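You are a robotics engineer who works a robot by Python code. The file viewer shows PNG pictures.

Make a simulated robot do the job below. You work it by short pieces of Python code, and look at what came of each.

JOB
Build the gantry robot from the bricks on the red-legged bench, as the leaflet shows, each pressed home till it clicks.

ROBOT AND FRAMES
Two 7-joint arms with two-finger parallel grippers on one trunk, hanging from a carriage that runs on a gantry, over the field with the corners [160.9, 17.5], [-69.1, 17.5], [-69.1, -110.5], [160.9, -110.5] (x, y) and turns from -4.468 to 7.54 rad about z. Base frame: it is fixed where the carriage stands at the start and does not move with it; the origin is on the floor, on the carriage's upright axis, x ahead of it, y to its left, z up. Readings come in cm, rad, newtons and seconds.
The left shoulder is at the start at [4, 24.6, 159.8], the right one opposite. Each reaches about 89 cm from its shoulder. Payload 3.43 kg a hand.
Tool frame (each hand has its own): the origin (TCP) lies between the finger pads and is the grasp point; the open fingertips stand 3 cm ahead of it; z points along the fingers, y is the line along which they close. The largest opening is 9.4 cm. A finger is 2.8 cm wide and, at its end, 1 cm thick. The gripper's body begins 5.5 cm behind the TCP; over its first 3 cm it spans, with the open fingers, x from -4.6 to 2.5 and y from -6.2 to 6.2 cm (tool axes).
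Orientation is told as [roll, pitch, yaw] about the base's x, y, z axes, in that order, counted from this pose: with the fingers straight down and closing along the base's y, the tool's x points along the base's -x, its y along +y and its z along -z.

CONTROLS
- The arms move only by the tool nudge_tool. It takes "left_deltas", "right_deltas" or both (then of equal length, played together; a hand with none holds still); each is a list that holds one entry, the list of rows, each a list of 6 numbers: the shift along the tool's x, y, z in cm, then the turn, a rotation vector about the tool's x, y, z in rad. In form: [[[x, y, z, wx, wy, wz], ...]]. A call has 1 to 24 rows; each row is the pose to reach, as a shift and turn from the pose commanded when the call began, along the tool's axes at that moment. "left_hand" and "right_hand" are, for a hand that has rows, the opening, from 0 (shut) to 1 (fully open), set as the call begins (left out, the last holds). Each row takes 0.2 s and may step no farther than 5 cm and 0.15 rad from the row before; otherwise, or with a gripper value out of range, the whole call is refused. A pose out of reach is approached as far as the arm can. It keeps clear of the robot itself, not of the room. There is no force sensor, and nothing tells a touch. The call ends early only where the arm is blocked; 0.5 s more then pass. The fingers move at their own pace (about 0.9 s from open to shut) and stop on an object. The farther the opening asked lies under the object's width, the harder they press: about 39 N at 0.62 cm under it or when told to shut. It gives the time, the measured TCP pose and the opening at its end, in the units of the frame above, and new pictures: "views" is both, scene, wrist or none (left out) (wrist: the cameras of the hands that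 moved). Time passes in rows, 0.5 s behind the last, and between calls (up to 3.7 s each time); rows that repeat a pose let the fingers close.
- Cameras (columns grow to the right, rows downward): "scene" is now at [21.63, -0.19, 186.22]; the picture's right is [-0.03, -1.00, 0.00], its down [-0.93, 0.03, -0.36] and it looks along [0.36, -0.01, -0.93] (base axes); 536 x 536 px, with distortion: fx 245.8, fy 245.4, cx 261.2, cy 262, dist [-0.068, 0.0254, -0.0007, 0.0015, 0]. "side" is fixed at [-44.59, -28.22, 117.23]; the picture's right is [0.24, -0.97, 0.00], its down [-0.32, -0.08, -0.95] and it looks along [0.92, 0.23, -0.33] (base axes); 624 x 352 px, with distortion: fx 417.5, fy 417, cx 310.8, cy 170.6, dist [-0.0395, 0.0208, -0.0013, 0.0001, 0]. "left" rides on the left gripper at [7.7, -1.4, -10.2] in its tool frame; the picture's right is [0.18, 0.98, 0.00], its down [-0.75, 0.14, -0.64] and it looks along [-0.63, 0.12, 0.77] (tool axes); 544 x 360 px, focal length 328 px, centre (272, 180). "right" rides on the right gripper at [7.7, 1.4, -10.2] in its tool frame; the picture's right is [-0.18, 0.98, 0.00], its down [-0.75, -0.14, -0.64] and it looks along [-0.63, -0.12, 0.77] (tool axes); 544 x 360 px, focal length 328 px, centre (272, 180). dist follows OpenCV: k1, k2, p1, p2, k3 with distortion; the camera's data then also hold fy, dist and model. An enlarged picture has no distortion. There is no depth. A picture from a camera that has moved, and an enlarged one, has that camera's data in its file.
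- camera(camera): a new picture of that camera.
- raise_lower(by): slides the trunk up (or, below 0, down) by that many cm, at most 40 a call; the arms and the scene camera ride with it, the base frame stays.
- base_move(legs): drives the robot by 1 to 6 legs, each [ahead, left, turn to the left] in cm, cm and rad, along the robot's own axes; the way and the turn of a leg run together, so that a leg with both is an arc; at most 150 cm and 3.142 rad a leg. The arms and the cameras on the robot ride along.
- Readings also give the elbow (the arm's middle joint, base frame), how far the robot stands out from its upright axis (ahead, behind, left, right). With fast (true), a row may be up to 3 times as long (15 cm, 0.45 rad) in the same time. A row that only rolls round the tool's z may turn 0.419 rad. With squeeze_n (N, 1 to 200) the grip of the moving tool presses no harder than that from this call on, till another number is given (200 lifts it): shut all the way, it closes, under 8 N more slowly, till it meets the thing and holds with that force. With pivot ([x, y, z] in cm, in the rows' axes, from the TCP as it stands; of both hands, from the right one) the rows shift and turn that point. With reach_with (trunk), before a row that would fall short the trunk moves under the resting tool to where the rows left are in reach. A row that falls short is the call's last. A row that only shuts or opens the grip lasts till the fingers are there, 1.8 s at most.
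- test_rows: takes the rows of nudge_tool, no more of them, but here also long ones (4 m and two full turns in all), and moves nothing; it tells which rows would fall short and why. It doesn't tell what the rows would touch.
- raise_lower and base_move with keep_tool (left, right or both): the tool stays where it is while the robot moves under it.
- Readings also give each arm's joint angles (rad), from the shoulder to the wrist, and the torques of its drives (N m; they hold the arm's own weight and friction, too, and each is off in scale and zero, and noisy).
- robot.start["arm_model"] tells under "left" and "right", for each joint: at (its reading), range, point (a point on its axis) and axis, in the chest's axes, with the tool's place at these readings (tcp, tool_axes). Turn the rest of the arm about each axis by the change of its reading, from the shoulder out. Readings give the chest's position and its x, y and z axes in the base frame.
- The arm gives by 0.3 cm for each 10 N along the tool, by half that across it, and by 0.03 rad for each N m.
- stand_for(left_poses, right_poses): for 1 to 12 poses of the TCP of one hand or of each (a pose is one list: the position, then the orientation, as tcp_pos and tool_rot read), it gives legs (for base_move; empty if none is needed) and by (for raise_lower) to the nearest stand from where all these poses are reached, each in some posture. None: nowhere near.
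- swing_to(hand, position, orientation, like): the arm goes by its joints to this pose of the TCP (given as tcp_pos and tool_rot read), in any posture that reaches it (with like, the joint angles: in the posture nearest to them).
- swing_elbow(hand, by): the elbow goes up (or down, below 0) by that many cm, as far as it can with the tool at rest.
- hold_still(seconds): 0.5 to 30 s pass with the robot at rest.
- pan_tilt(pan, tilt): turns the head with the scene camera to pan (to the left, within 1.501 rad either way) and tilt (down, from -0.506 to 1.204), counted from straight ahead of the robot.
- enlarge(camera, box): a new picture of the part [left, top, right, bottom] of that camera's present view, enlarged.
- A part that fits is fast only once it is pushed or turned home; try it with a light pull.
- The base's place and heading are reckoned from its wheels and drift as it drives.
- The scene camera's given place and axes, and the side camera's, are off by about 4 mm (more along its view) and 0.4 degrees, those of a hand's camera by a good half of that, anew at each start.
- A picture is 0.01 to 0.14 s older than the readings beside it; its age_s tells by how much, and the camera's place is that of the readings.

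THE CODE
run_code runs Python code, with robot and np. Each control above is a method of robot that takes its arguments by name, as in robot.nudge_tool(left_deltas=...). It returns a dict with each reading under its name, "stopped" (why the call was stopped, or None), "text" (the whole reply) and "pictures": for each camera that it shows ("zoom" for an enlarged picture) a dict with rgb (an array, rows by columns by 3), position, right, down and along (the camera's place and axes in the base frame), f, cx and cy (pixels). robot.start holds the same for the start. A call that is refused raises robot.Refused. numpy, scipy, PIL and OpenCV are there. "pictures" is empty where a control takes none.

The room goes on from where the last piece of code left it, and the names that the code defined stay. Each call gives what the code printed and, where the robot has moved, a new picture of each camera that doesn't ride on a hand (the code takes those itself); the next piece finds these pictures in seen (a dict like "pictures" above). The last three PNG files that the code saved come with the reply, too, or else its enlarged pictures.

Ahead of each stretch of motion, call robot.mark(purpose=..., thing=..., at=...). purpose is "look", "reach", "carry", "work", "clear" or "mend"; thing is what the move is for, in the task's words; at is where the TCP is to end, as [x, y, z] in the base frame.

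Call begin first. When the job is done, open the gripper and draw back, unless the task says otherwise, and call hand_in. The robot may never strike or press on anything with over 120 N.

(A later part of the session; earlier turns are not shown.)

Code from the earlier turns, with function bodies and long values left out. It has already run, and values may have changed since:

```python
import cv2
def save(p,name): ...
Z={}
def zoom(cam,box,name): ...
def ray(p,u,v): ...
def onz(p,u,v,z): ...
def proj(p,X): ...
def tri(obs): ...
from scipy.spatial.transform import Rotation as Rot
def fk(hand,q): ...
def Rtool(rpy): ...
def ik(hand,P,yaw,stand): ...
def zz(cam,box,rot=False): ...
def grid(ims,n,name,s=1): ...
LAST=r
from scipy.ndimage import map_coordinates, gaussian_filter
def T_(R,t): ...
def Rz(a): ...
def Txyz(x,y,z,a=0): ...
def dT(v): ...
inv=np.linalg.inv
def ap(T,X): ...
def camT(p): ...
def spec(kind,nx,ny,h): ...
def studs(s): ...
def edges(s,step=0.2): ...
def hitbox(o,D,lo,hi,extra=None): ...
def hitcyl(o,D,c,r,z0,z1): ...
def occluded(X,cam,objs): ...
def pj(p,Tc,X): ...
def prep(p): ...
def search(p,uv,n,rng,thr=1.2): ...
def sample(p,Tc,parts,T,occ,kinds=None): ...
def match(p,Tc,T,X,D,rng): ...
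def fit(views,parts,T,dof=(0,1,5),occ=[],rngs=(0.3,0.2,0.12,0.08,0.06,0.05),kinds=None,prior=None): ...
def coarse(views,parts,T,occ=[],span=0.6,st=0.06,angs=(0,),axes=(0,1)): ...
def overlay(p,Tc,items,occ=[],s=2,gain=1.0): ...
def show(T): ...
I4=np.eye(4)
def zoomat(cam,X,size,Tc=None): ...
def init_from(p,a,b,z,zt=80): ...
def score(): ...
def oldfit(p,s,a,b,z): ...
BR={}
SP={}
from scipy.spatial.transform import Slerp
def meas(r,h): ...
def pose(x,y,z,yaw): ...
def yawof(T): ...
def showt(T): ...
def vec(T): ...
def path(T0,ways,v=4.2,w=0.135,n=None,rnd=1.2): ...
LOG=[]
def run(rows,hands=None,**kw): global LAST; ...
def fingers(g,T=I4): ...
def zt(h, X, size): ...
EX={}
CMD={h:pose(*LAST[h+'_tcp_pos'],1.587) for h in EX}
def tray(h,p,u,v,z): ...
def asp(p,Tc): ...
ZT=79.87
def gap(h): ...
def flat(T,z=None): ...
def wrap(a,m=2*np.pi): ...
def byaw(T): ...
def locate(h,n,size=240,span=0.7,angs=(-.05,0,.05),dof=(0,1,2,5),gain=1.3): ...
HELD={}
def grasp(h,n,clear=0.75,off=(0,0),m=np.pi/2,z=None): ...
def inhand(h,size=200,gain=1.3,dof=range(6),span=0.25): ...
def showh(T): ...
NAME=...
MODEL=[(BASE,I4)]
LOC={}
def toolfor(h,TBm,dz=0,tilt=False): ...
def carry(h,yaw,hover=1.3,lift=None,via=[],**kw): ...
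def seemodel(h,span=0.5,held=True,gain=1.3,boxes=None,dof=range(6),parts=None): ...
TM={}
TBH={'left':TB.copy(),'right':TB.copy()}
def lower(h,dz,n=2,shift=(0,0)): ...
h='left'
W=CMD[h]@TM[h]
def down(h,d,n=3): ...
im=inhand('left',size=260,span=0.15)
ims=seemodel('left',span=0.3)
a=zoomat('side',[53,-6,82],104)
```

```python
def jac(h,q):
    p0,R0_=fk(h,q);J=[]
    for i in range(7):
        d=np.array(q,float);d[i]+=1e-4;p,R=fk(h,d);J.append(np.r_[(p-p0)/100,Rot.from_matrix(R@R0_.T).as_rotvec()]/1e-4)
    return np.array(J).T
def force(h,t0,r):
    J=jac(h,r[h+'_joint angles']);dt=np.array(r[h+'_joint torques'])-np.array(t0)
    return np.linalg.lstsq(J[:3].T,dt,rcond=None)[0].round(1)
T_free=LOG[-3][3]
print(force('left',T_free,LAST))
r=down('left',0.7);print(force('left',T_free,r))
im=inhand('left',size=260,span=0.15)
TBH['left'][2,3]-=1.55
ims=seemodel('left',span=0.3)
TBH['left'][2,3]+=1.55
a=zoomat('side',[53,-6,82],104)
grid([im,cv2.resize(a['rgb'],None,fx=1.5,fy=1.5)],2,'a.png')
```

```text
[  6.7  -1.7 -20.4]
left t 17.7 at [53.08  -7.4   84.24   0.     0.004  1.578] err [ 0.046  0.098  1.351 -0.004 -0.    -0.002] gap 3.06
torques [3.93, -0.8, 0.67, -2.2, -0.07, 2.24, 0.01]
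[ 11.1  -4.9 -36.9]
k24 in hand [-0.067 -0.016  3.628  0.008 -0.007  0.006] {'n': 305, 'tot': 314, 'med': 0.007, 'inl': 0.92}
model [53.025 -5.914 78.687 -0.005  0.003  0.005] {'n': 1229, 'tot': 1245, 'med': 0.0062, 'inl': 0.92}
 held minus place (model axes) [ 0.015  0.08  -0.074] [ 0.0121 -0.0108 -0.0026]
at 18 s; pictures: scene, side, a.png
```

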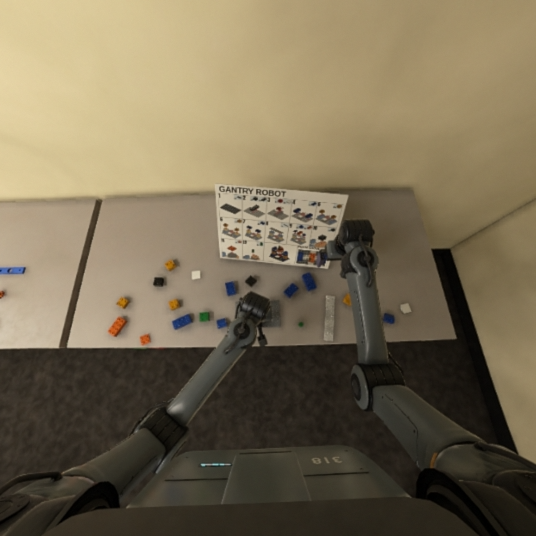

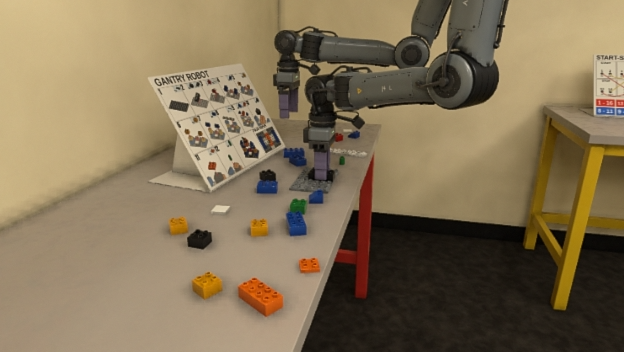

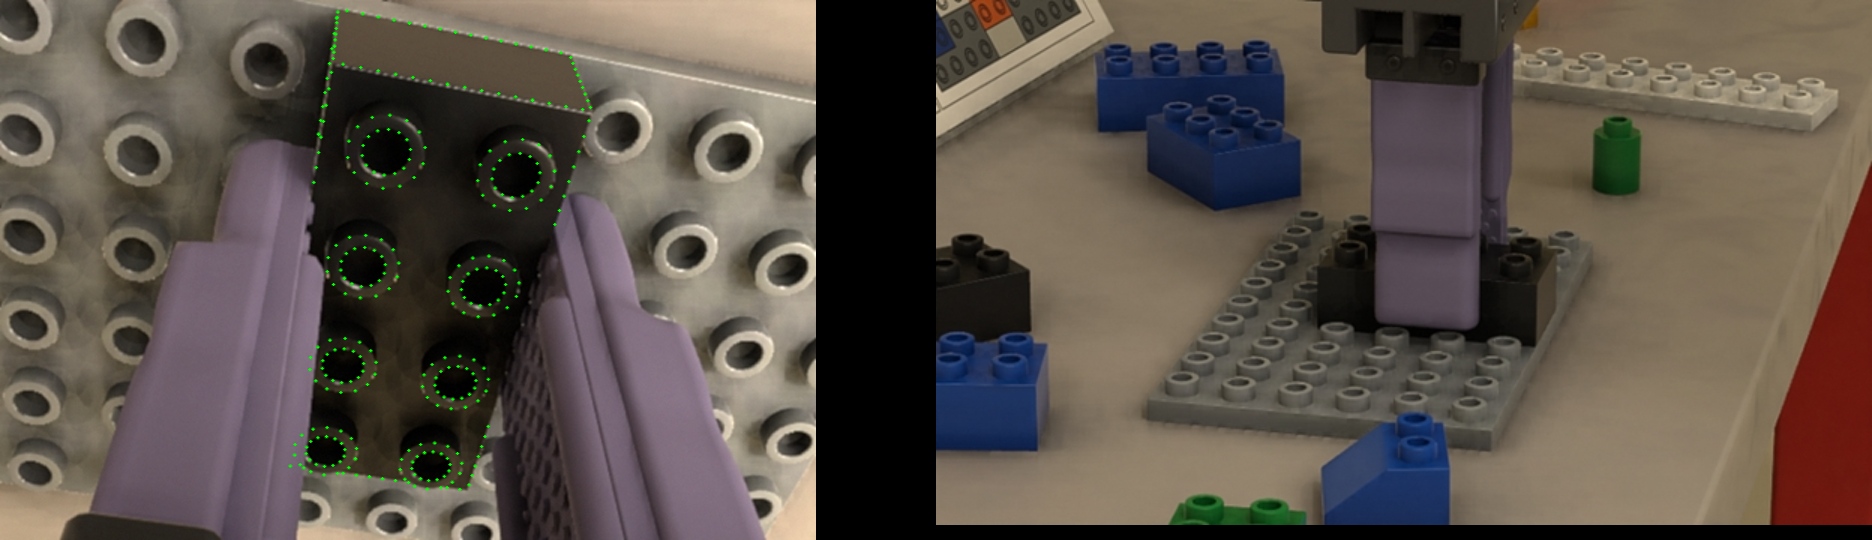

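```python
TS=None
def sideview(extra=[],occ=[],size=104,center=None,gain=1.4,dof=(0,1,2,5)):
    global TS
    c=ap(TS,np.array(center or [0,0,2.])) if TS is not None else [53,-6,82]
    a=zoomat('side',c,size);V=[(a,camT(a))];parts=MODEL+[]
    if TS is None:
        TS=Txyz(53.9,-5.3,79.5,0.01);TS=coarse(V,parts,TS,occ,span=1.2,st=0.12,axes=(1,2))
    oc=occ+[(SP[n],TS@LOC[n]) for n in extra]
    for hh in CMD: oc=oc+fingers(gap(hh),TS@inv(TBH[hh])@meas(LAST,hh))
    TS,info=fit(V,parts,TS,dof=dof,occ=oc,rngs=(.15,.12,.1,.08,.08,.06));print('side model',show(TS),info)
    items=[(parts,TS)]
    for n in extra:
        o2=[o for o in oc if o[0]['kind']=='box']+[(s,TS@T) for s,T in MODEL]
        T,info=fit(V,[(SP[n],I4)],TS@LOC[n],dof=(2,),occ=o2,rngs=(.3,.2,.12,.1,.08,.06));print('  ',n,'proud by',round((inv(TS@LOC[n])@T)[2,3],3),info);items.append(([(SP[n],I4)],T))
    return overlay(a,V[0][1],items,[o for o in oc if o[0]['kind']=='box'],s=3,gain=gain)
im=sideview(['k24']);grid([im],1,'a.png')
```

```text
side model [53.762 -4.978 79.535  0.     0.     0.01 ] {'n': 1236, 'tot': 1280, 'med': 0.0197, 'inl': 0.57}
   k24 proud by -0.002 {'n': 179, 'tot': 186, 'med': 0.0227, 'inl': 0.54}
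at 18 s; pictures: a.png
```

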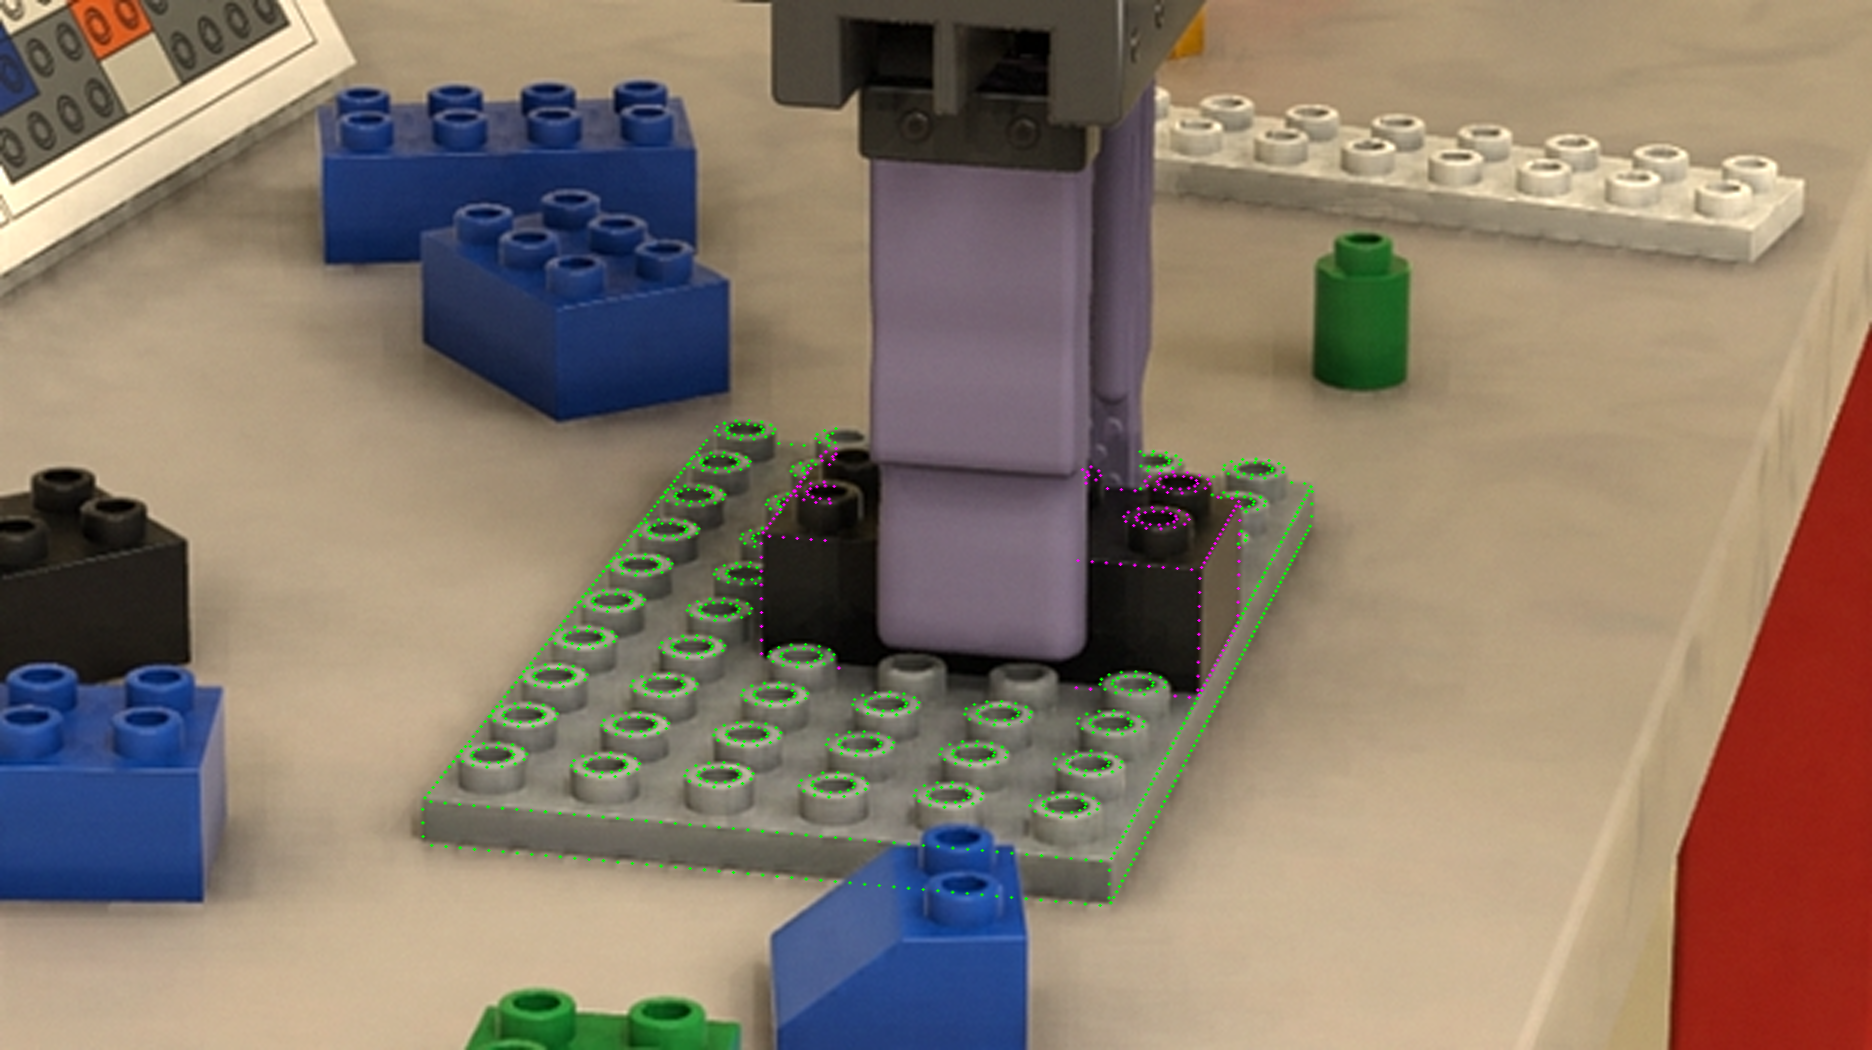

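```python
r=down('left',-1.66,n=2)
ims=seemodel('left',span=0.3)
TS0=TS.copy()
im=sideview(['k24']);print(show(inv(TS0)@TS));grid([im],1,'a.png',0.6)
```

```text
left t 18.7 at [52.99  -7.45  84.58   0.002  0.004  1.58 ] err [-0.044  0.048  0.031 -0.004  0.002 -0.   ] gap 3.05
torques [9.2, -7.09, -0.83, 8.21, -0.19, 0.11, 0.01]
model [53.07  -5.826 80.229  0.007 -0.006  0.005] {'n': 1052, 'tot': 1228, 'med': 0.0119, 'inl': 0.65}
 held minus place (model axes) [-0.024 -0.     0.063] [ 0.0001 -0.0025 -0.0018]
side model [52.952 -5.168 79.959  0.     0.     0.008] {'n': 1222, 'tot': 1318, 'med': 0.0287, 'inl': 0.42}
   k24 proud by 0.026 {'n': 173, 'tot': 191, 'med': 0.04, 'inl': 0.31}
[-0.811 -0.183  0.424  0.     0.    -0.002]
at 19 s; pictures: scene, side, a.png
```

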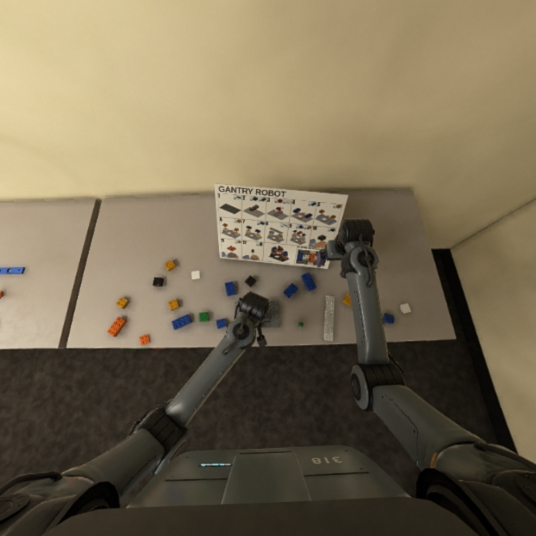

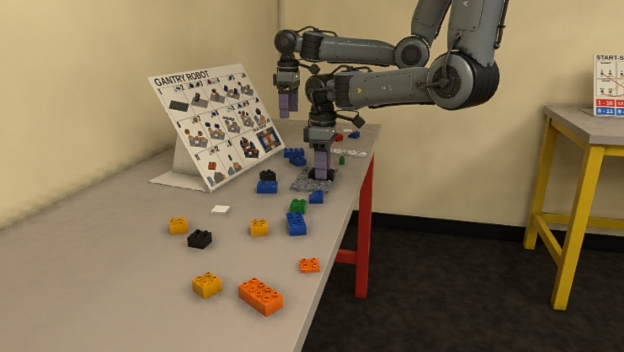

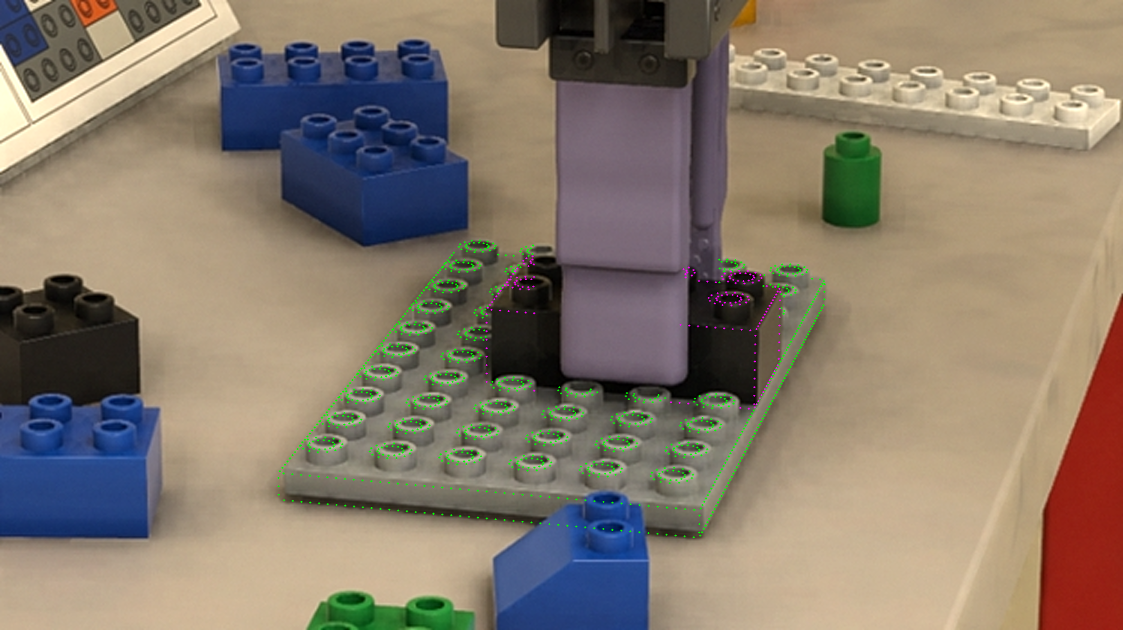

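```python
src=open('lib4.py').read()
s2=src[src.index('def seemodel'):src.index('TM={}')].replace("parts=None):","parts=None,seated=False):").replace("Tm=inv(CMD[h])@TBH[h];","Tm=HELD[h][1]@inv(LOC[HELD[h][0]]) if seated else inv(CMD[h])@TBH[h];")
exec(s2)
im=inhand('left',size=260,span=0.05)
ims=seemodel('left',span=0.1,seated=True)
TS=TS0@Txyz(0,0,0.25)
im2=sideview(['k24'],dof=(1,2,3,5));print(show(inv(TS0)@TS))
grid([ims[0],cv2.resize(im2,None,fx=.55,fy=.55)],2,'a.png')
```

```text
k24 in hand [-0.066 -0.019  3.602  0.009 -0.01   0.005] {'n': 304, 'tot': 314, 'med': 0.0075, 'inl': 0.91}
model [53.026 -5.914 80.38  -0.002  0.002  0.006] {'n': 1208, 'tot': 1239, 'med': 0.006, 'inl': 0.9}
 held minus place (model axes) [ 0.016  0.081 -0.077] [ 0.0122 -0.0113 -0.0026]
side model [53.762 -5.059 79.719  0.002 -0.     0.01 ] {'n': 1259, 'tot': 1298, 'med': 0.0187, 'inl': 0.58}
   k24 proud by 0.012 {'n': 186, 'tot': 193, 'med': 0.0235, 'inl': 0.51}
[ 0.    -0.082  0.184  0.002 -0.     0.   ]
at 19 s; pictures: none, as the robot has not moved
```

```python
lib5=r'''
def hoverpose(n,yaw,z=None,m=np.pi/2,off=(0,0)):
    T=BR[n];c=ap(T,np.array([off[0],off[1],0.]));yw=yaw+wrap(byaw(T)-yaw,m) if m else yaw
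    return pose(c[0],c[1],z or ZT+SP[n]['h']+6.0,yw)
def release(h,back=0.27,w=4.3):
    n,Th=HELD[h]
    robot.mark(purpose='clear',thing=NAME[n],at=[float(v) for v in CMD[h][:3,3]-[0,0,back]])
    if back: 
        T=CMD[h].copy();T[2,3]-=back;run({h:[T]})
    run({h:[CMD[h].copy()]},{h:w/9.4})
    MODEL.append((SP[n],LOC[n]));del HELD[h]
def leave(h,goal,up=4.0,top=None,via=[],**kw):
    S=CMD[h].copy();a=S.copy();a[2,3]+=up;ways=[a]
    d=goal[:2,3]-S[:2,3];L=np.linalg.norm(d)
    if a[2,3]-goal[2,3]>2 and not via:
        f=min(0.6,12/L);m=T_(Slerp([0,1],Rot.from_matrix([a[:3,:3],goal[:3,:3]]))(f).as_matrix(),a[:3,3]+f*(goal[:3,3]-a[:3,3]));m[2,3]=a[2,3];ways.append(m)
    return path(S,ways+via+[goal],**kw)
def pad(rows,k,h): return [CMD[h].copy()]*k+rows
'''
open('lib5.py','w').write(lib5);exec(lib5)
BR['k1']=Txyz(51.05,6.15,ZT,0.81);BR['tile1']=Txyz(29.67,9.45,ZT,0.098)
TBH['left']=Txyz(53.03,-5.9,80.1,0.005);TBH['right']=TBH['left'].copy();TBH['right'][2,3]=80.0
release('left')
gl=hoverpose('tile1',1.6);gr=hoverpose('k1',2.3)
rl=leave('left',gl);rr=path(CMD['right'],[gr],n=len(rl));print(len(rl))
robot.mark(purpose='reach',thing='black 2x2 brick',at=[float(v) for v in gr[:3,3]])
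run({'left':rl,'right':rr},{'right':0.5})
TS=TS0.copy()
i1=locate('right','k1',size=200);i2=locate('left','tile1',size=200,gain=1)
im=sideview();grid([i1,i2],2,'a.png');grid([im],1,'b.png',0.6)
```

```text
left t 19.2 at [53.02  -7.38  84.22   0.     0.004  1.58 ] err [-0.014  0.118 -0.059 -0.004 -0.    -0.   ] gap 3.05
left t 20.2 at [53.05  -7.4   84.24   0.     0.004  1.58 ] err [ 0.016  0.098 -0.039 -0.004 -0.    -0.   ] gap 4.3
10
left t 23.2 at [29.48   9.41  86.36  -0.004  0.001  1.668] err [-0.19  -0.04  -0.15  -0.001 -0.004 -0.001] gap 4.3
right t 23.2 at [51.04   5.98  87.74  -0.005  0.003  2.379] err [-0.01  -0.17  -0.05   0.002 -0.006 -0.002] gap 4.66
k1 found [51.034  6.508 79.924  0.     0.     0.812] {'n': 210, 'tot': 212, 'med': 0.008, 'inl': 0.96} shift [-0.02  0.36  0.05]
tile1 found [29.925  9.587 80.16   0.     0.     0.099] {'n': 99, 'tot': 99, 'med': 0.0083, 'inl': 1.0} shift [0.25 0.14 0.29]
side model [53.613 -5.052 79.558  0.     0.     0.011] {'n': 1759, 'tot': 1802, 'med': 0.0201, 'inl': 0.57}
at 23 s; pictures: scene, side, a.png, b.png
```

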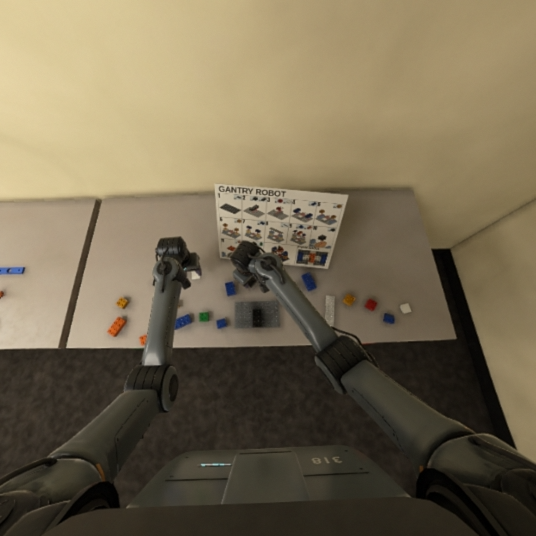

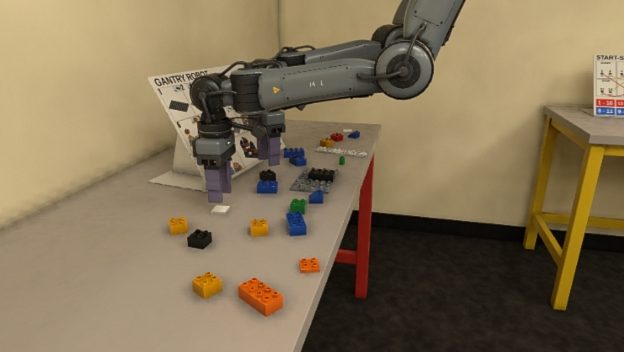

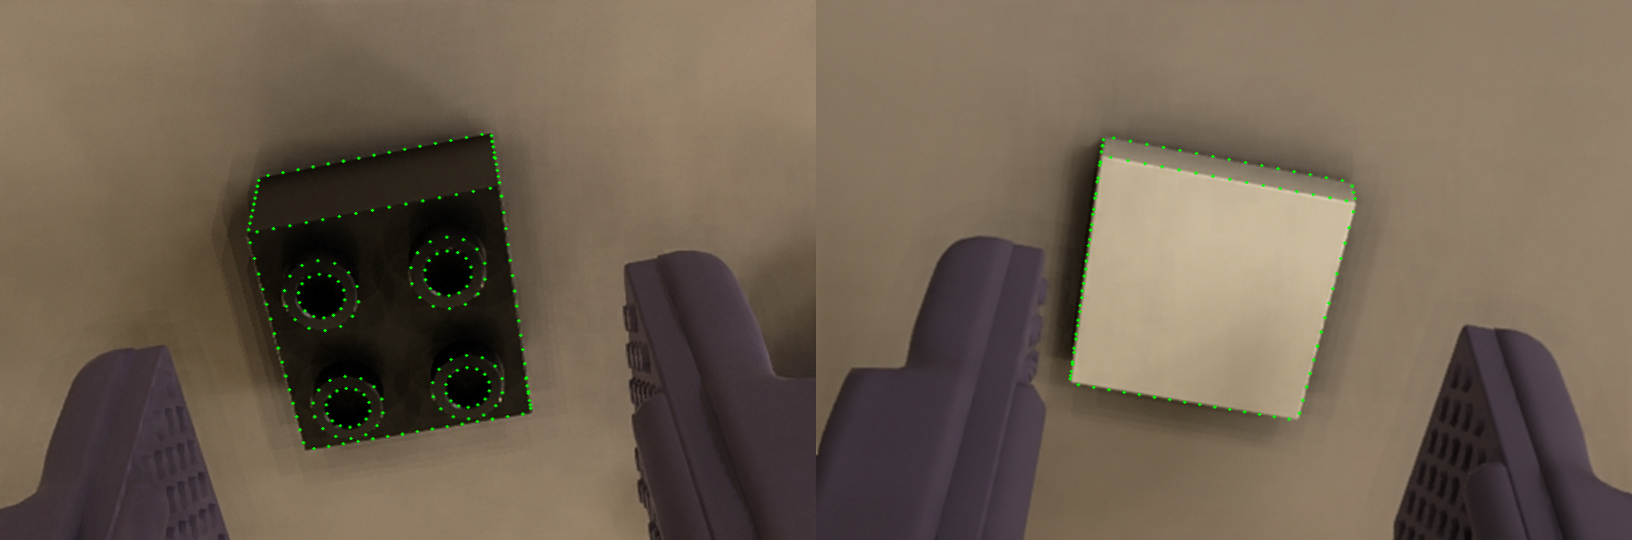

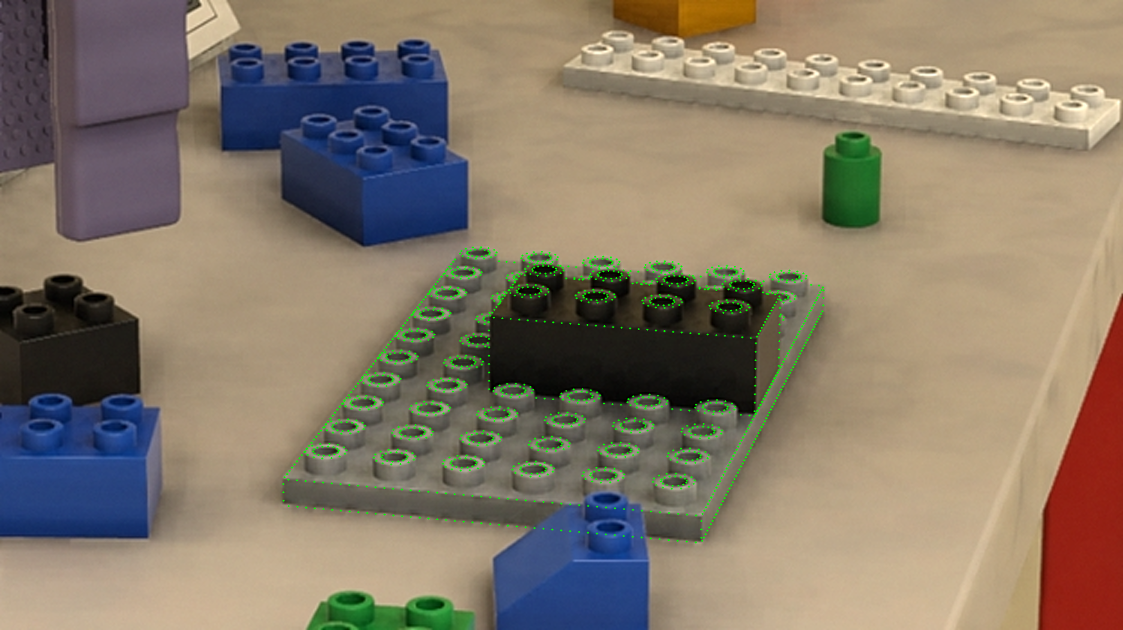

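```python
src=open('lib.py').read()
s=src[src.index('def prep'):src.index('def sample')].replace("np.sqrt(im+8)*16","im").replace("t=ts[1:-1]\n","t=ts[1:-1];g=g*8/np.sqrt(pr.mean((1,2))+8)[:,None]\n")
exec(s)
src=open('lib4.py').read()
s=src[src.index('def carry'):src.index('def seemodel')].replace("via=[],**kw","via=[],shift=(0,0),**kw").replace("goal=toolfor(h,TBH[h],hover)","goal=toolfor(h,TBH[h]@Txyz(shift[0],shift[1],0),hover)")
exec(s)
lib6=r'''
def rel(h,span=0.5,seated=False,hs=None,gain=1.3,side=True,out=True,boxes=None,hspan=0.1):
    global TS
    n,Th=HELD[h];s=SP[n];hs=hs or (260 if s['nx']>2 else 190)
    i0=inhand(h,size=hs,span=hspan,gain=gain);ims=seemodel(h,span=span,seated=seated,gain=gain,boxes=boxes)
    p,Th=Z['held'+n];Mi=inv(TM[h]);E=Mi@Th;fo=fingers(gap(h)-0.1,Mi);res=[i0,ims[0],ims[1]]
    if side:
        a=zoomat('side',ap(TS,LOC[n][:3,3]*[0,0,.5]+[0,0,1.5]),104);V=[(a,camT(a))]
        oc=[(s_,TS@T_1) for s_,T_1 in fo+[(s,E)]]
        T1=coarse(V,MODEL,TS,oc,span=0.3,st=0.06,axes=(1,2))
        T1,info=fit(V,MODEL,T1,dof=(1,2,5),occ=oc,rngs=(.12,.1,.08,.08,.06));print(' side model',show(T1),info)
        Vs=[(p,Mi@EX[h]),(a,inv(T1)@camT(a))]
        E,info=fit(Vs,[(s,I4)],E,dof=range(6),occ=fo+MODEL,rngs=(.15,.12,.1,.08,.06,.06))
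        print(' JOINT held minus place',(E[:3,3]-LOC[n][:3,3]).round(3),Rot.from_matrix(E[:3,:3]@LOC[n][:3,:3].T).as_rotvec().round(4),info)
        HELD[h]=(n,TM[h]@E);print(' in hand now',showh(HELD[h][1]));Z['TS1']=T1
        res.append(overlay(a,Vs[1][1],[(MODEL,I4),([(s,I4)],E)],fo,s=2,gain=gain)[80:620,216:1032])
    if out: grid(res,2,'a.png')
    return E
'''
open('lib6.py','w').write(lib6);exec(lib6)
i1=locate('right','k1',size=200,span=0.1);i2=locate('left','tile1',size=200,gain=1,span=0.1)
grasp('right','k1',clear=0.85)
inhand('right',size=190)
carry('right',np.pi/2,hover=1.3,shift=(0,0.7))
E=rel('right',span=0.7)
```

```text
k1 found [51.039  6.501 79.943  0.     0.     0.813] {'n': 209, 'tot': 213, 'med': 0.0077, 'inl': 0.95} shift [ 0.01 -0.02  0.05]
tile1 found [29.919  9.598 80.128  0.     0.     0.099] {'n': 99, 'tot': 99, 'med': 0.0069, 'inl': 0.99} shift [ 0.01 -0.05  0.11]
right t 24.3 at [51.     6.39  83.78  -0.003  0.001  2.379] err [-0.03  -0.124  0.06   0.001 -0.003 -0.005] gap 4.66
right t 25.5 at [51.02   6.35  83.76  -0.003  0.     2.387] err [-0.01  -0.164  0.04   0.002 -0.002  0.003] gap 3.04
k1 in hand [-0.067 -0.002  3.718 -0.003 -0.009  0.001] {'n': 170, 'tot': 174, 'med': 0.0061, 'inl': 0.94}
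right t 27.9 at [52.94  -2.21  85.6   -0.002  0.001  1.578] err [-0.069 -0.143 -0.058 -0.001 -0.002  0.002] gap 3.04
k1 in hand [-0.062 -0.022  3.711  0.006 -0.01   0.005] {'n': 169, 'tot': 174, 'med': 0.0054, 'inl': 0.86}
model [52.988 -5.732 80.154  0.     0.005  0.006] {'n': 1192, 'tot': 1205, 'med': 0.006, 'inl': 0.94}
 held minus place (model axes) [0.059 0.528 1.152] [ 0.0097 -0.0106 -0.0062]
 side model [53.613 -5.054 79.56   0.     0.     0.01 ] {'n': 1579, 'tot': 1611, 'med': 0.0212, 'inl': 0.56}
 JOINT held minus place [0.062 0.514 1.167] [ 0.0061 -0.013  -0.01  ] {'n': 238, 'tot': 248, 'med': 0.0118, 'inl': 0.73}
 in hand now [-0.049 -0.025  3.696  0.008 -0.006  0.009]
at 28 s; pictures: scene, side, a.png
```

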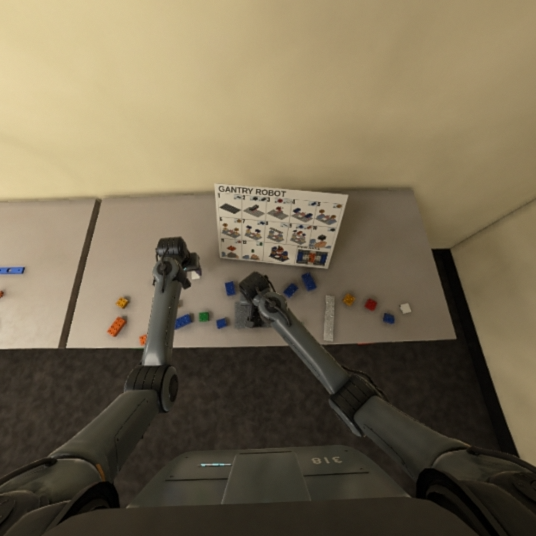

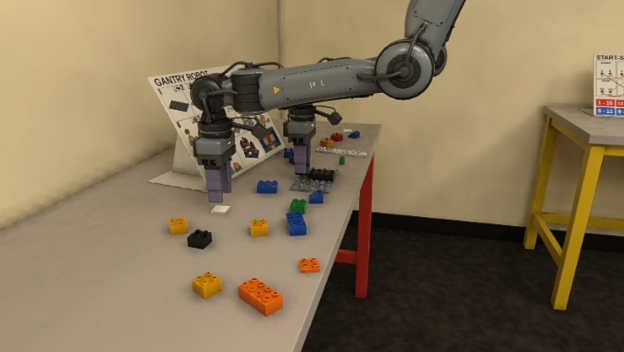

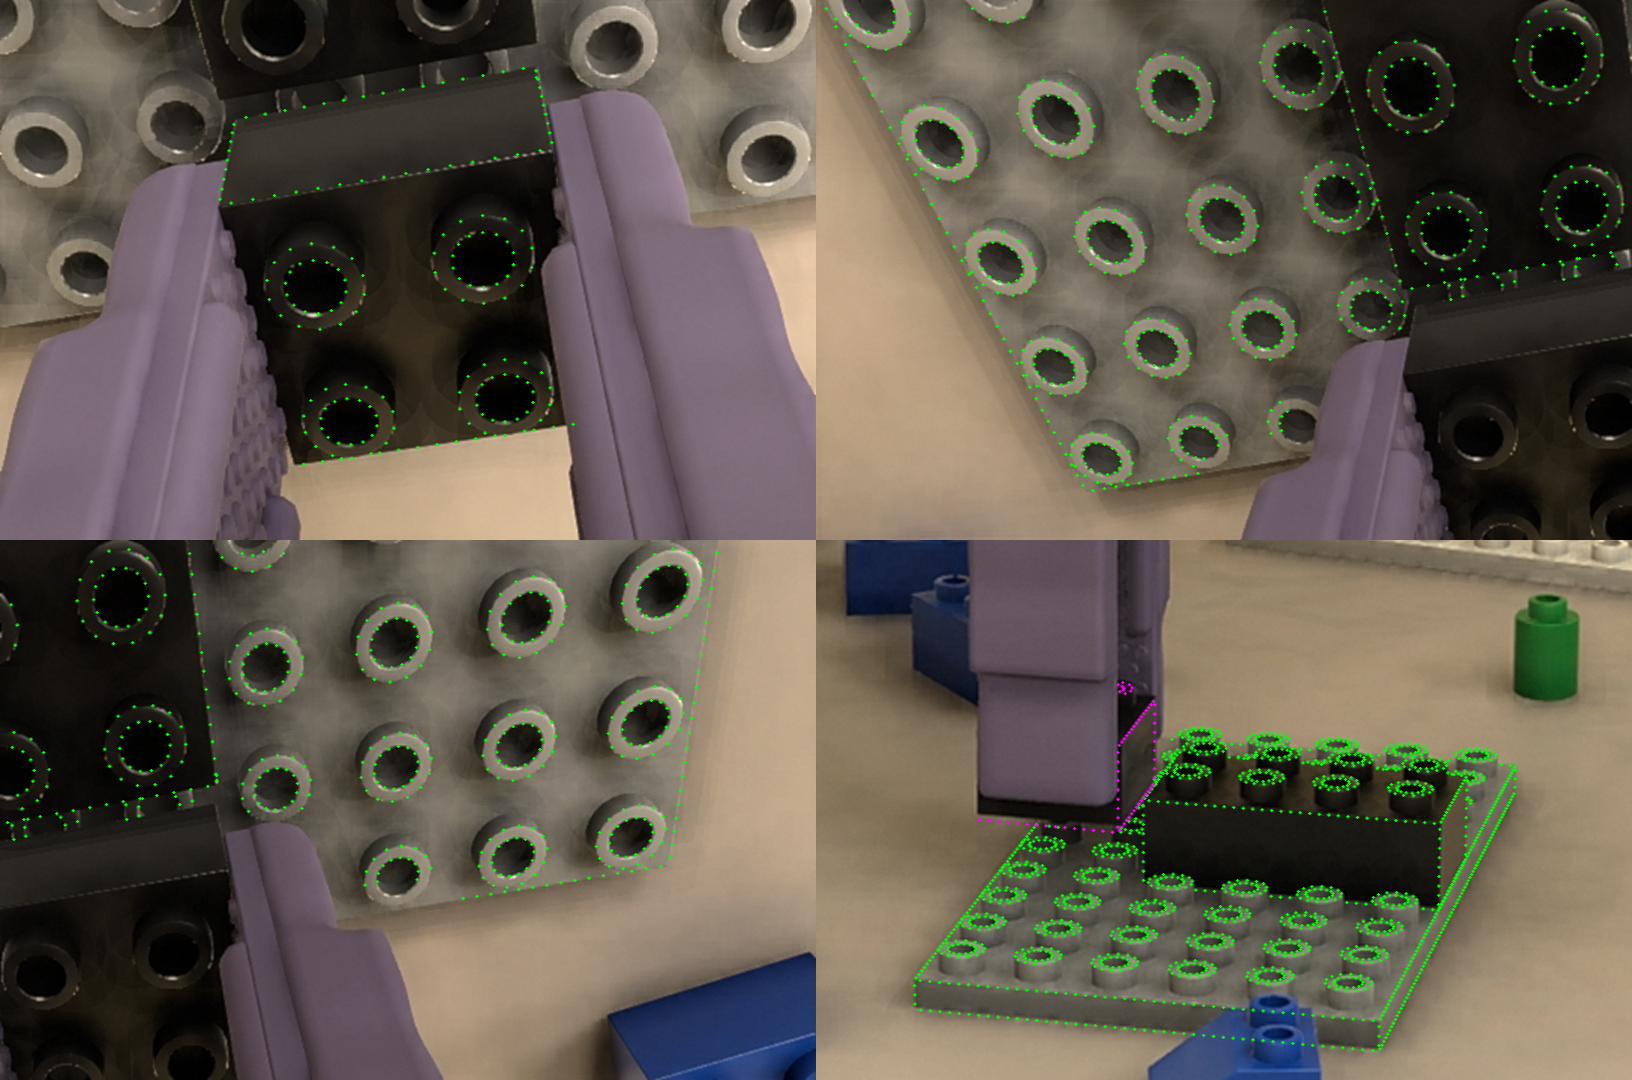

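```python
lib7=r'''
def rayfit(Vs,s,E,o,occ,span=0.3):
    c=ap(E,np.array([0,0,s['h']/2]));u=(c-o)/np.linalg.norm(c-o);p,Tc=Vs
    X,D,K=sample(p,Tc,[(s,I4)],E,occ);sm=prep(p);out=[];ds=np.arange(-span,span+1e-6,0.01)
    if len(X)<8: return 0,ds,ds*0,0
    for d in ds:
        T=E.copy();T[:3,3]+=u*d;W=ap(T,X);uv=pj(p,Tc,W);t=pj(p,Tc,W+0.01*D@T[:3,:3].T)-uv;t/=np.linalg.norm(t,axis=1)[:,None];n=np.stack([-t[:,1],t[:,0]],1)
        A=[np.stack([map_coordinates(sm[...,c_],[(uv+k*n)[:,1],(uv+k*n)[:,0]],order=1) for c_ in range(3)],-1) for k in(-.6,.6)]
        out.append((np.linalg.norm(A[1]-A[0],axis=1)**0.8).mean())
    out=np.array(out);return ds[out.argmax()]*u,ds,out,len(X)
def rel(h,span=0.5,seated=False,hs=None,gain=1.3,side=True,out=True,boxes=None,hspan=0.1,use=True):
    global TS
    n,Th=HELD[h];s=SP[n];hs=hs or (260 if s['nx']>2 else 190)
    i0=inhand(h,size=hs,span=hspan,gain=gain);ims=seemodel(h,span=span,seated=seated,gain=gain,boxes=boxes)
    p,Th=Z['held'+n];Mi=inv(TM[h]);E=Mi@Th;fo=fingers(gap(h)+0.05,Mi);res=[i0,ims[0],ims[1]]
    if side:
        a=zoomat('side',ap(TS,LOC[n][:3,3]*[0,0,.5]+[0,0,1.5]),104);V=[(a,camT(a))]
        oc=[(s_,TS@T_1) for s_,T_1 in fo+[(s,E)]]
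        T1=coarse(V,MODEL,TS,oc,span=0.3,st=0.06,axes=(1,2))
        T1,info=fit(V,MODEL,T1,dof=(1,2,5),occ=oc,rngs=(.12,.1,.08,.08,.06));print(' side model',show(T1),info)
        Vs=(a,inv(T1)@camT(a));d,ds,sc_,k=rayfit(Vs,s,E,(Mi@EX[h])[:3,3],fo+MODEL)
        print(' depth shift',np.round(d,3),k,sc_[::5].round(1))
        if use: E[:3,3]+=d
        print(' FINAL held minus place',(E[:3,3]-LOC[n][:3,3]).round(3))
        HELD[h]=(n,TM[h]@E);print(' in hand now',showh(HELD[h][1]));Z['TS1']=T1
        u,v=pj(a,Vs[1],E[None,:3,3])[0];l=int(np.clip(u-102,0,624-204));t=int(np.clip(v-80,0,350-135))
        res.append(overlay(a,Vs[1],[(MODEL,I4),([(s,I4)],E)],fo,s=4,gain=gain)[4*t:4*t+540,4*l:4*l+816])
    if out: grid(res,2,'a.png')
    return E
'''
open('lib7.py','w').write(lib7);exec(lib7)
E=rel('right',span=0.7)
```

```text
k1 in hand [-0.062 -0.021  3.711  0.005 -0.01   0.005] {'n': 168, 'tot': 174, 'med': 0.0055, 'inl': 0.85}
model [52.988 -5.732 80.154  0.     0.005  0.006] {'n': 1192, 'tot': 1205, 'med': 0.0061, 'inl': 0.94}
 held minus place (model axes) [0.058 0.528 1.152] [ 0.0098 -0.0101 -0.0058]
 side model [53.613 -5.055 79.56   0.     0.     0.01 ] {'n': 1582, 'tot': 1612, 'med': 0.021, 'inl': 0.56}
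 depth shift [-0.015 -0.09   0.155] 74 [5.9 7.4 8.9 8.6 7.4 6.6 6.5 6.  5.6 5.  4.9 4.8 4.8]
 FINAL held minus place [0.043 0.437 1.307]
 in hand now [ 0.028 -0.007  3.556  0.005 -0.01   0.005]
at 28 s; pictures: a.png
```

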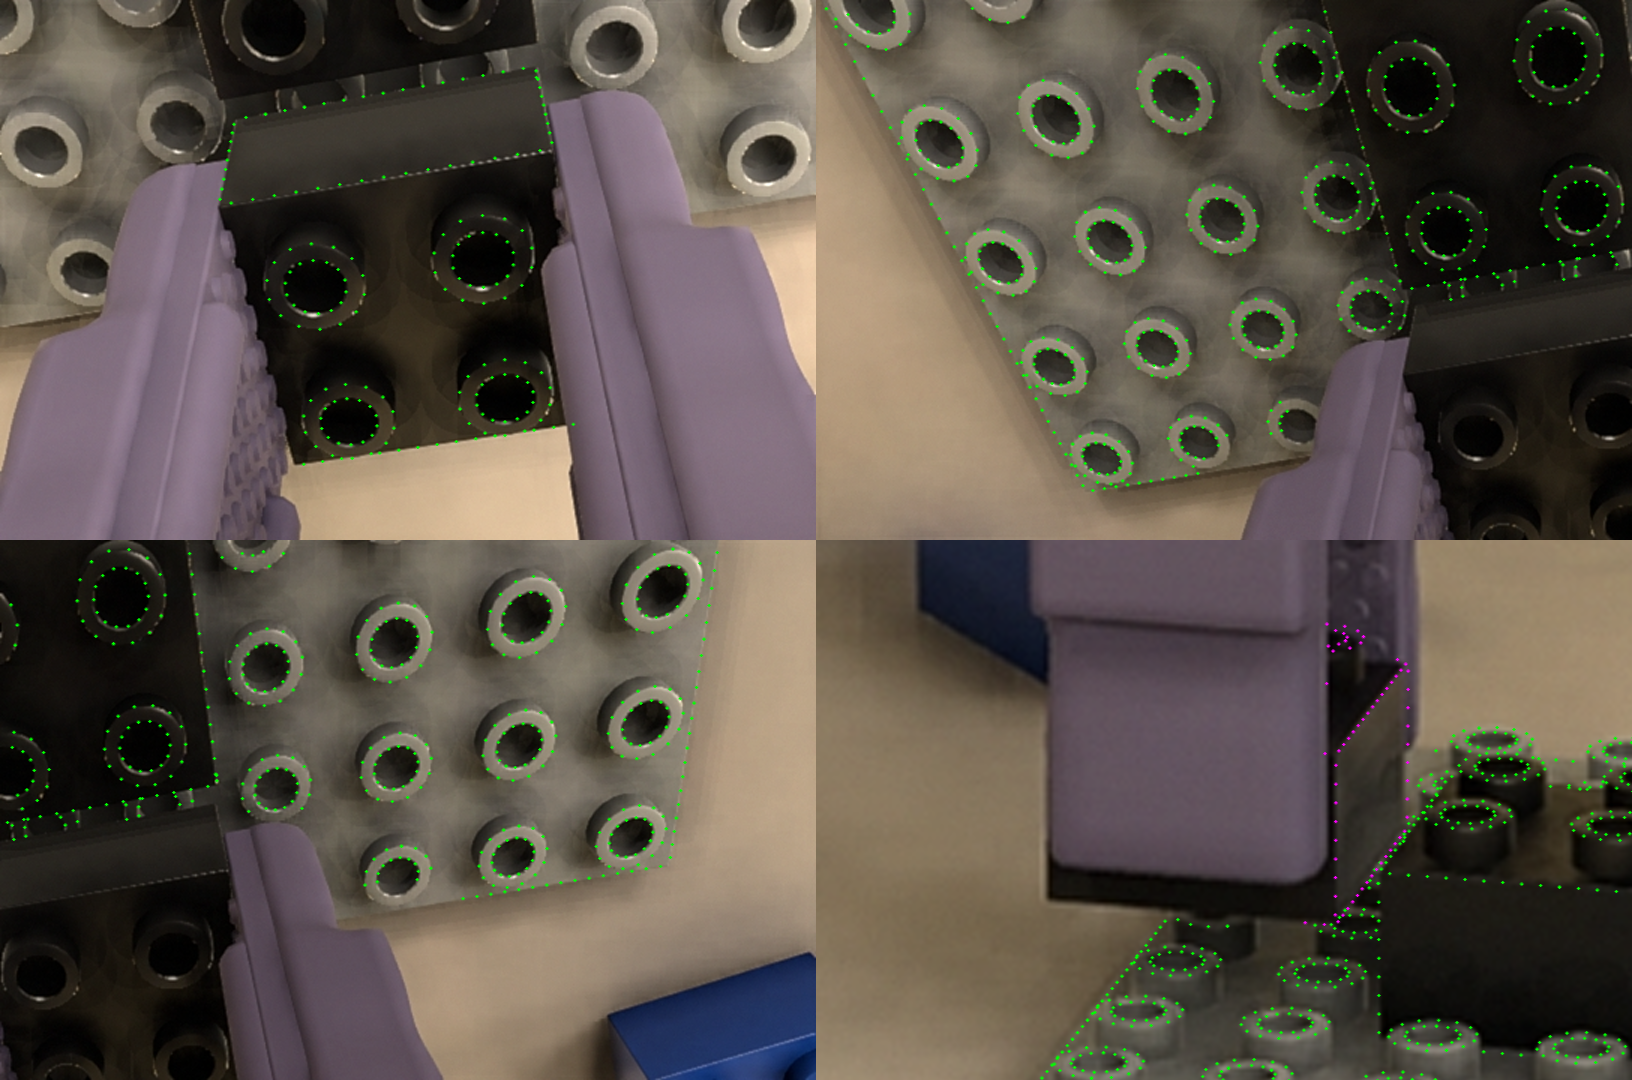

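```python
ZT=80.1
def engage(h,side=(0,0),z0=0.6,z1=0.05):
    n=HELD[h][0];W=CMD[h]@TM[h];TBH[h]=flat(W);cur=(inv(TM[h])@HELD[h][1])[2,3]-LOC[n][2,3]
    R=[]
    if cur>z0+0.25: R.append(toolfor(h,W@Txyz(side[0],side[1],0),(cur+z0)/2))
    R+=[toolfor(h,W,z0),toolfor(h,W,(z0+z1)/2+0.05),toolfor(h,W,z1)]
    robot.mark(purpose='carry',thing=NAME[n],at=[float(v) for v in toolfor(h,W)[:3,3]])
    FREE[h]=LAST[h+'_joint torques'];HOME[h]=toolfor(h,W)
    r=run({h:R});print('force',force(h,FREE[h],r))
FREE={};HOME={}
engage('right',side=(0,0.15))
E=rel('right',span=0.25)
```

```text
right t 29.0 at [52.83  -2.63  84.8   -0.006  0.002  1.579] err [-0.133 -0.126  0.399 -0.002 -0.006 -0.003] gap 3.04
force [  2.6   0.2 -10.1]
k1 in hand [-0.073 -0.006  3.721 -0.002 -0.012  0.001] {'n': 157, 'tot': 174, 'med': 0.0057, 'inl': 0.86}
model [53.045 -5.711 79.76   0.001  0.011  0.013] {'n': 1066, 'tot': 1273, 'med': 0.0077, 'inl': 0.71}
 held minus place (model axes) [-0.044  0.082  0.274] [ 0.0108 -0.0087 -0.002 ]
 side model [53.612 -4.968 79.552  0.     0.     0.011] {'n': 1461, 'tot': 1497, 'med': 0.0218, 'inl': 0.55}
 depth shift [ 0.005  0.03  -0.052] 47 [4.5 5.3 5.2 4.9 4.7 4.9 5.2 5.4 4.9 4.7 4.3 3.9 3.8]
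 FINAL held minus place [-0.039  0.112  0.223]
 in hand now [-0.103 -0.01   3.773 -0.002 -0.012  0.001]
at 29 s; pictures: scene, side, a.png
```

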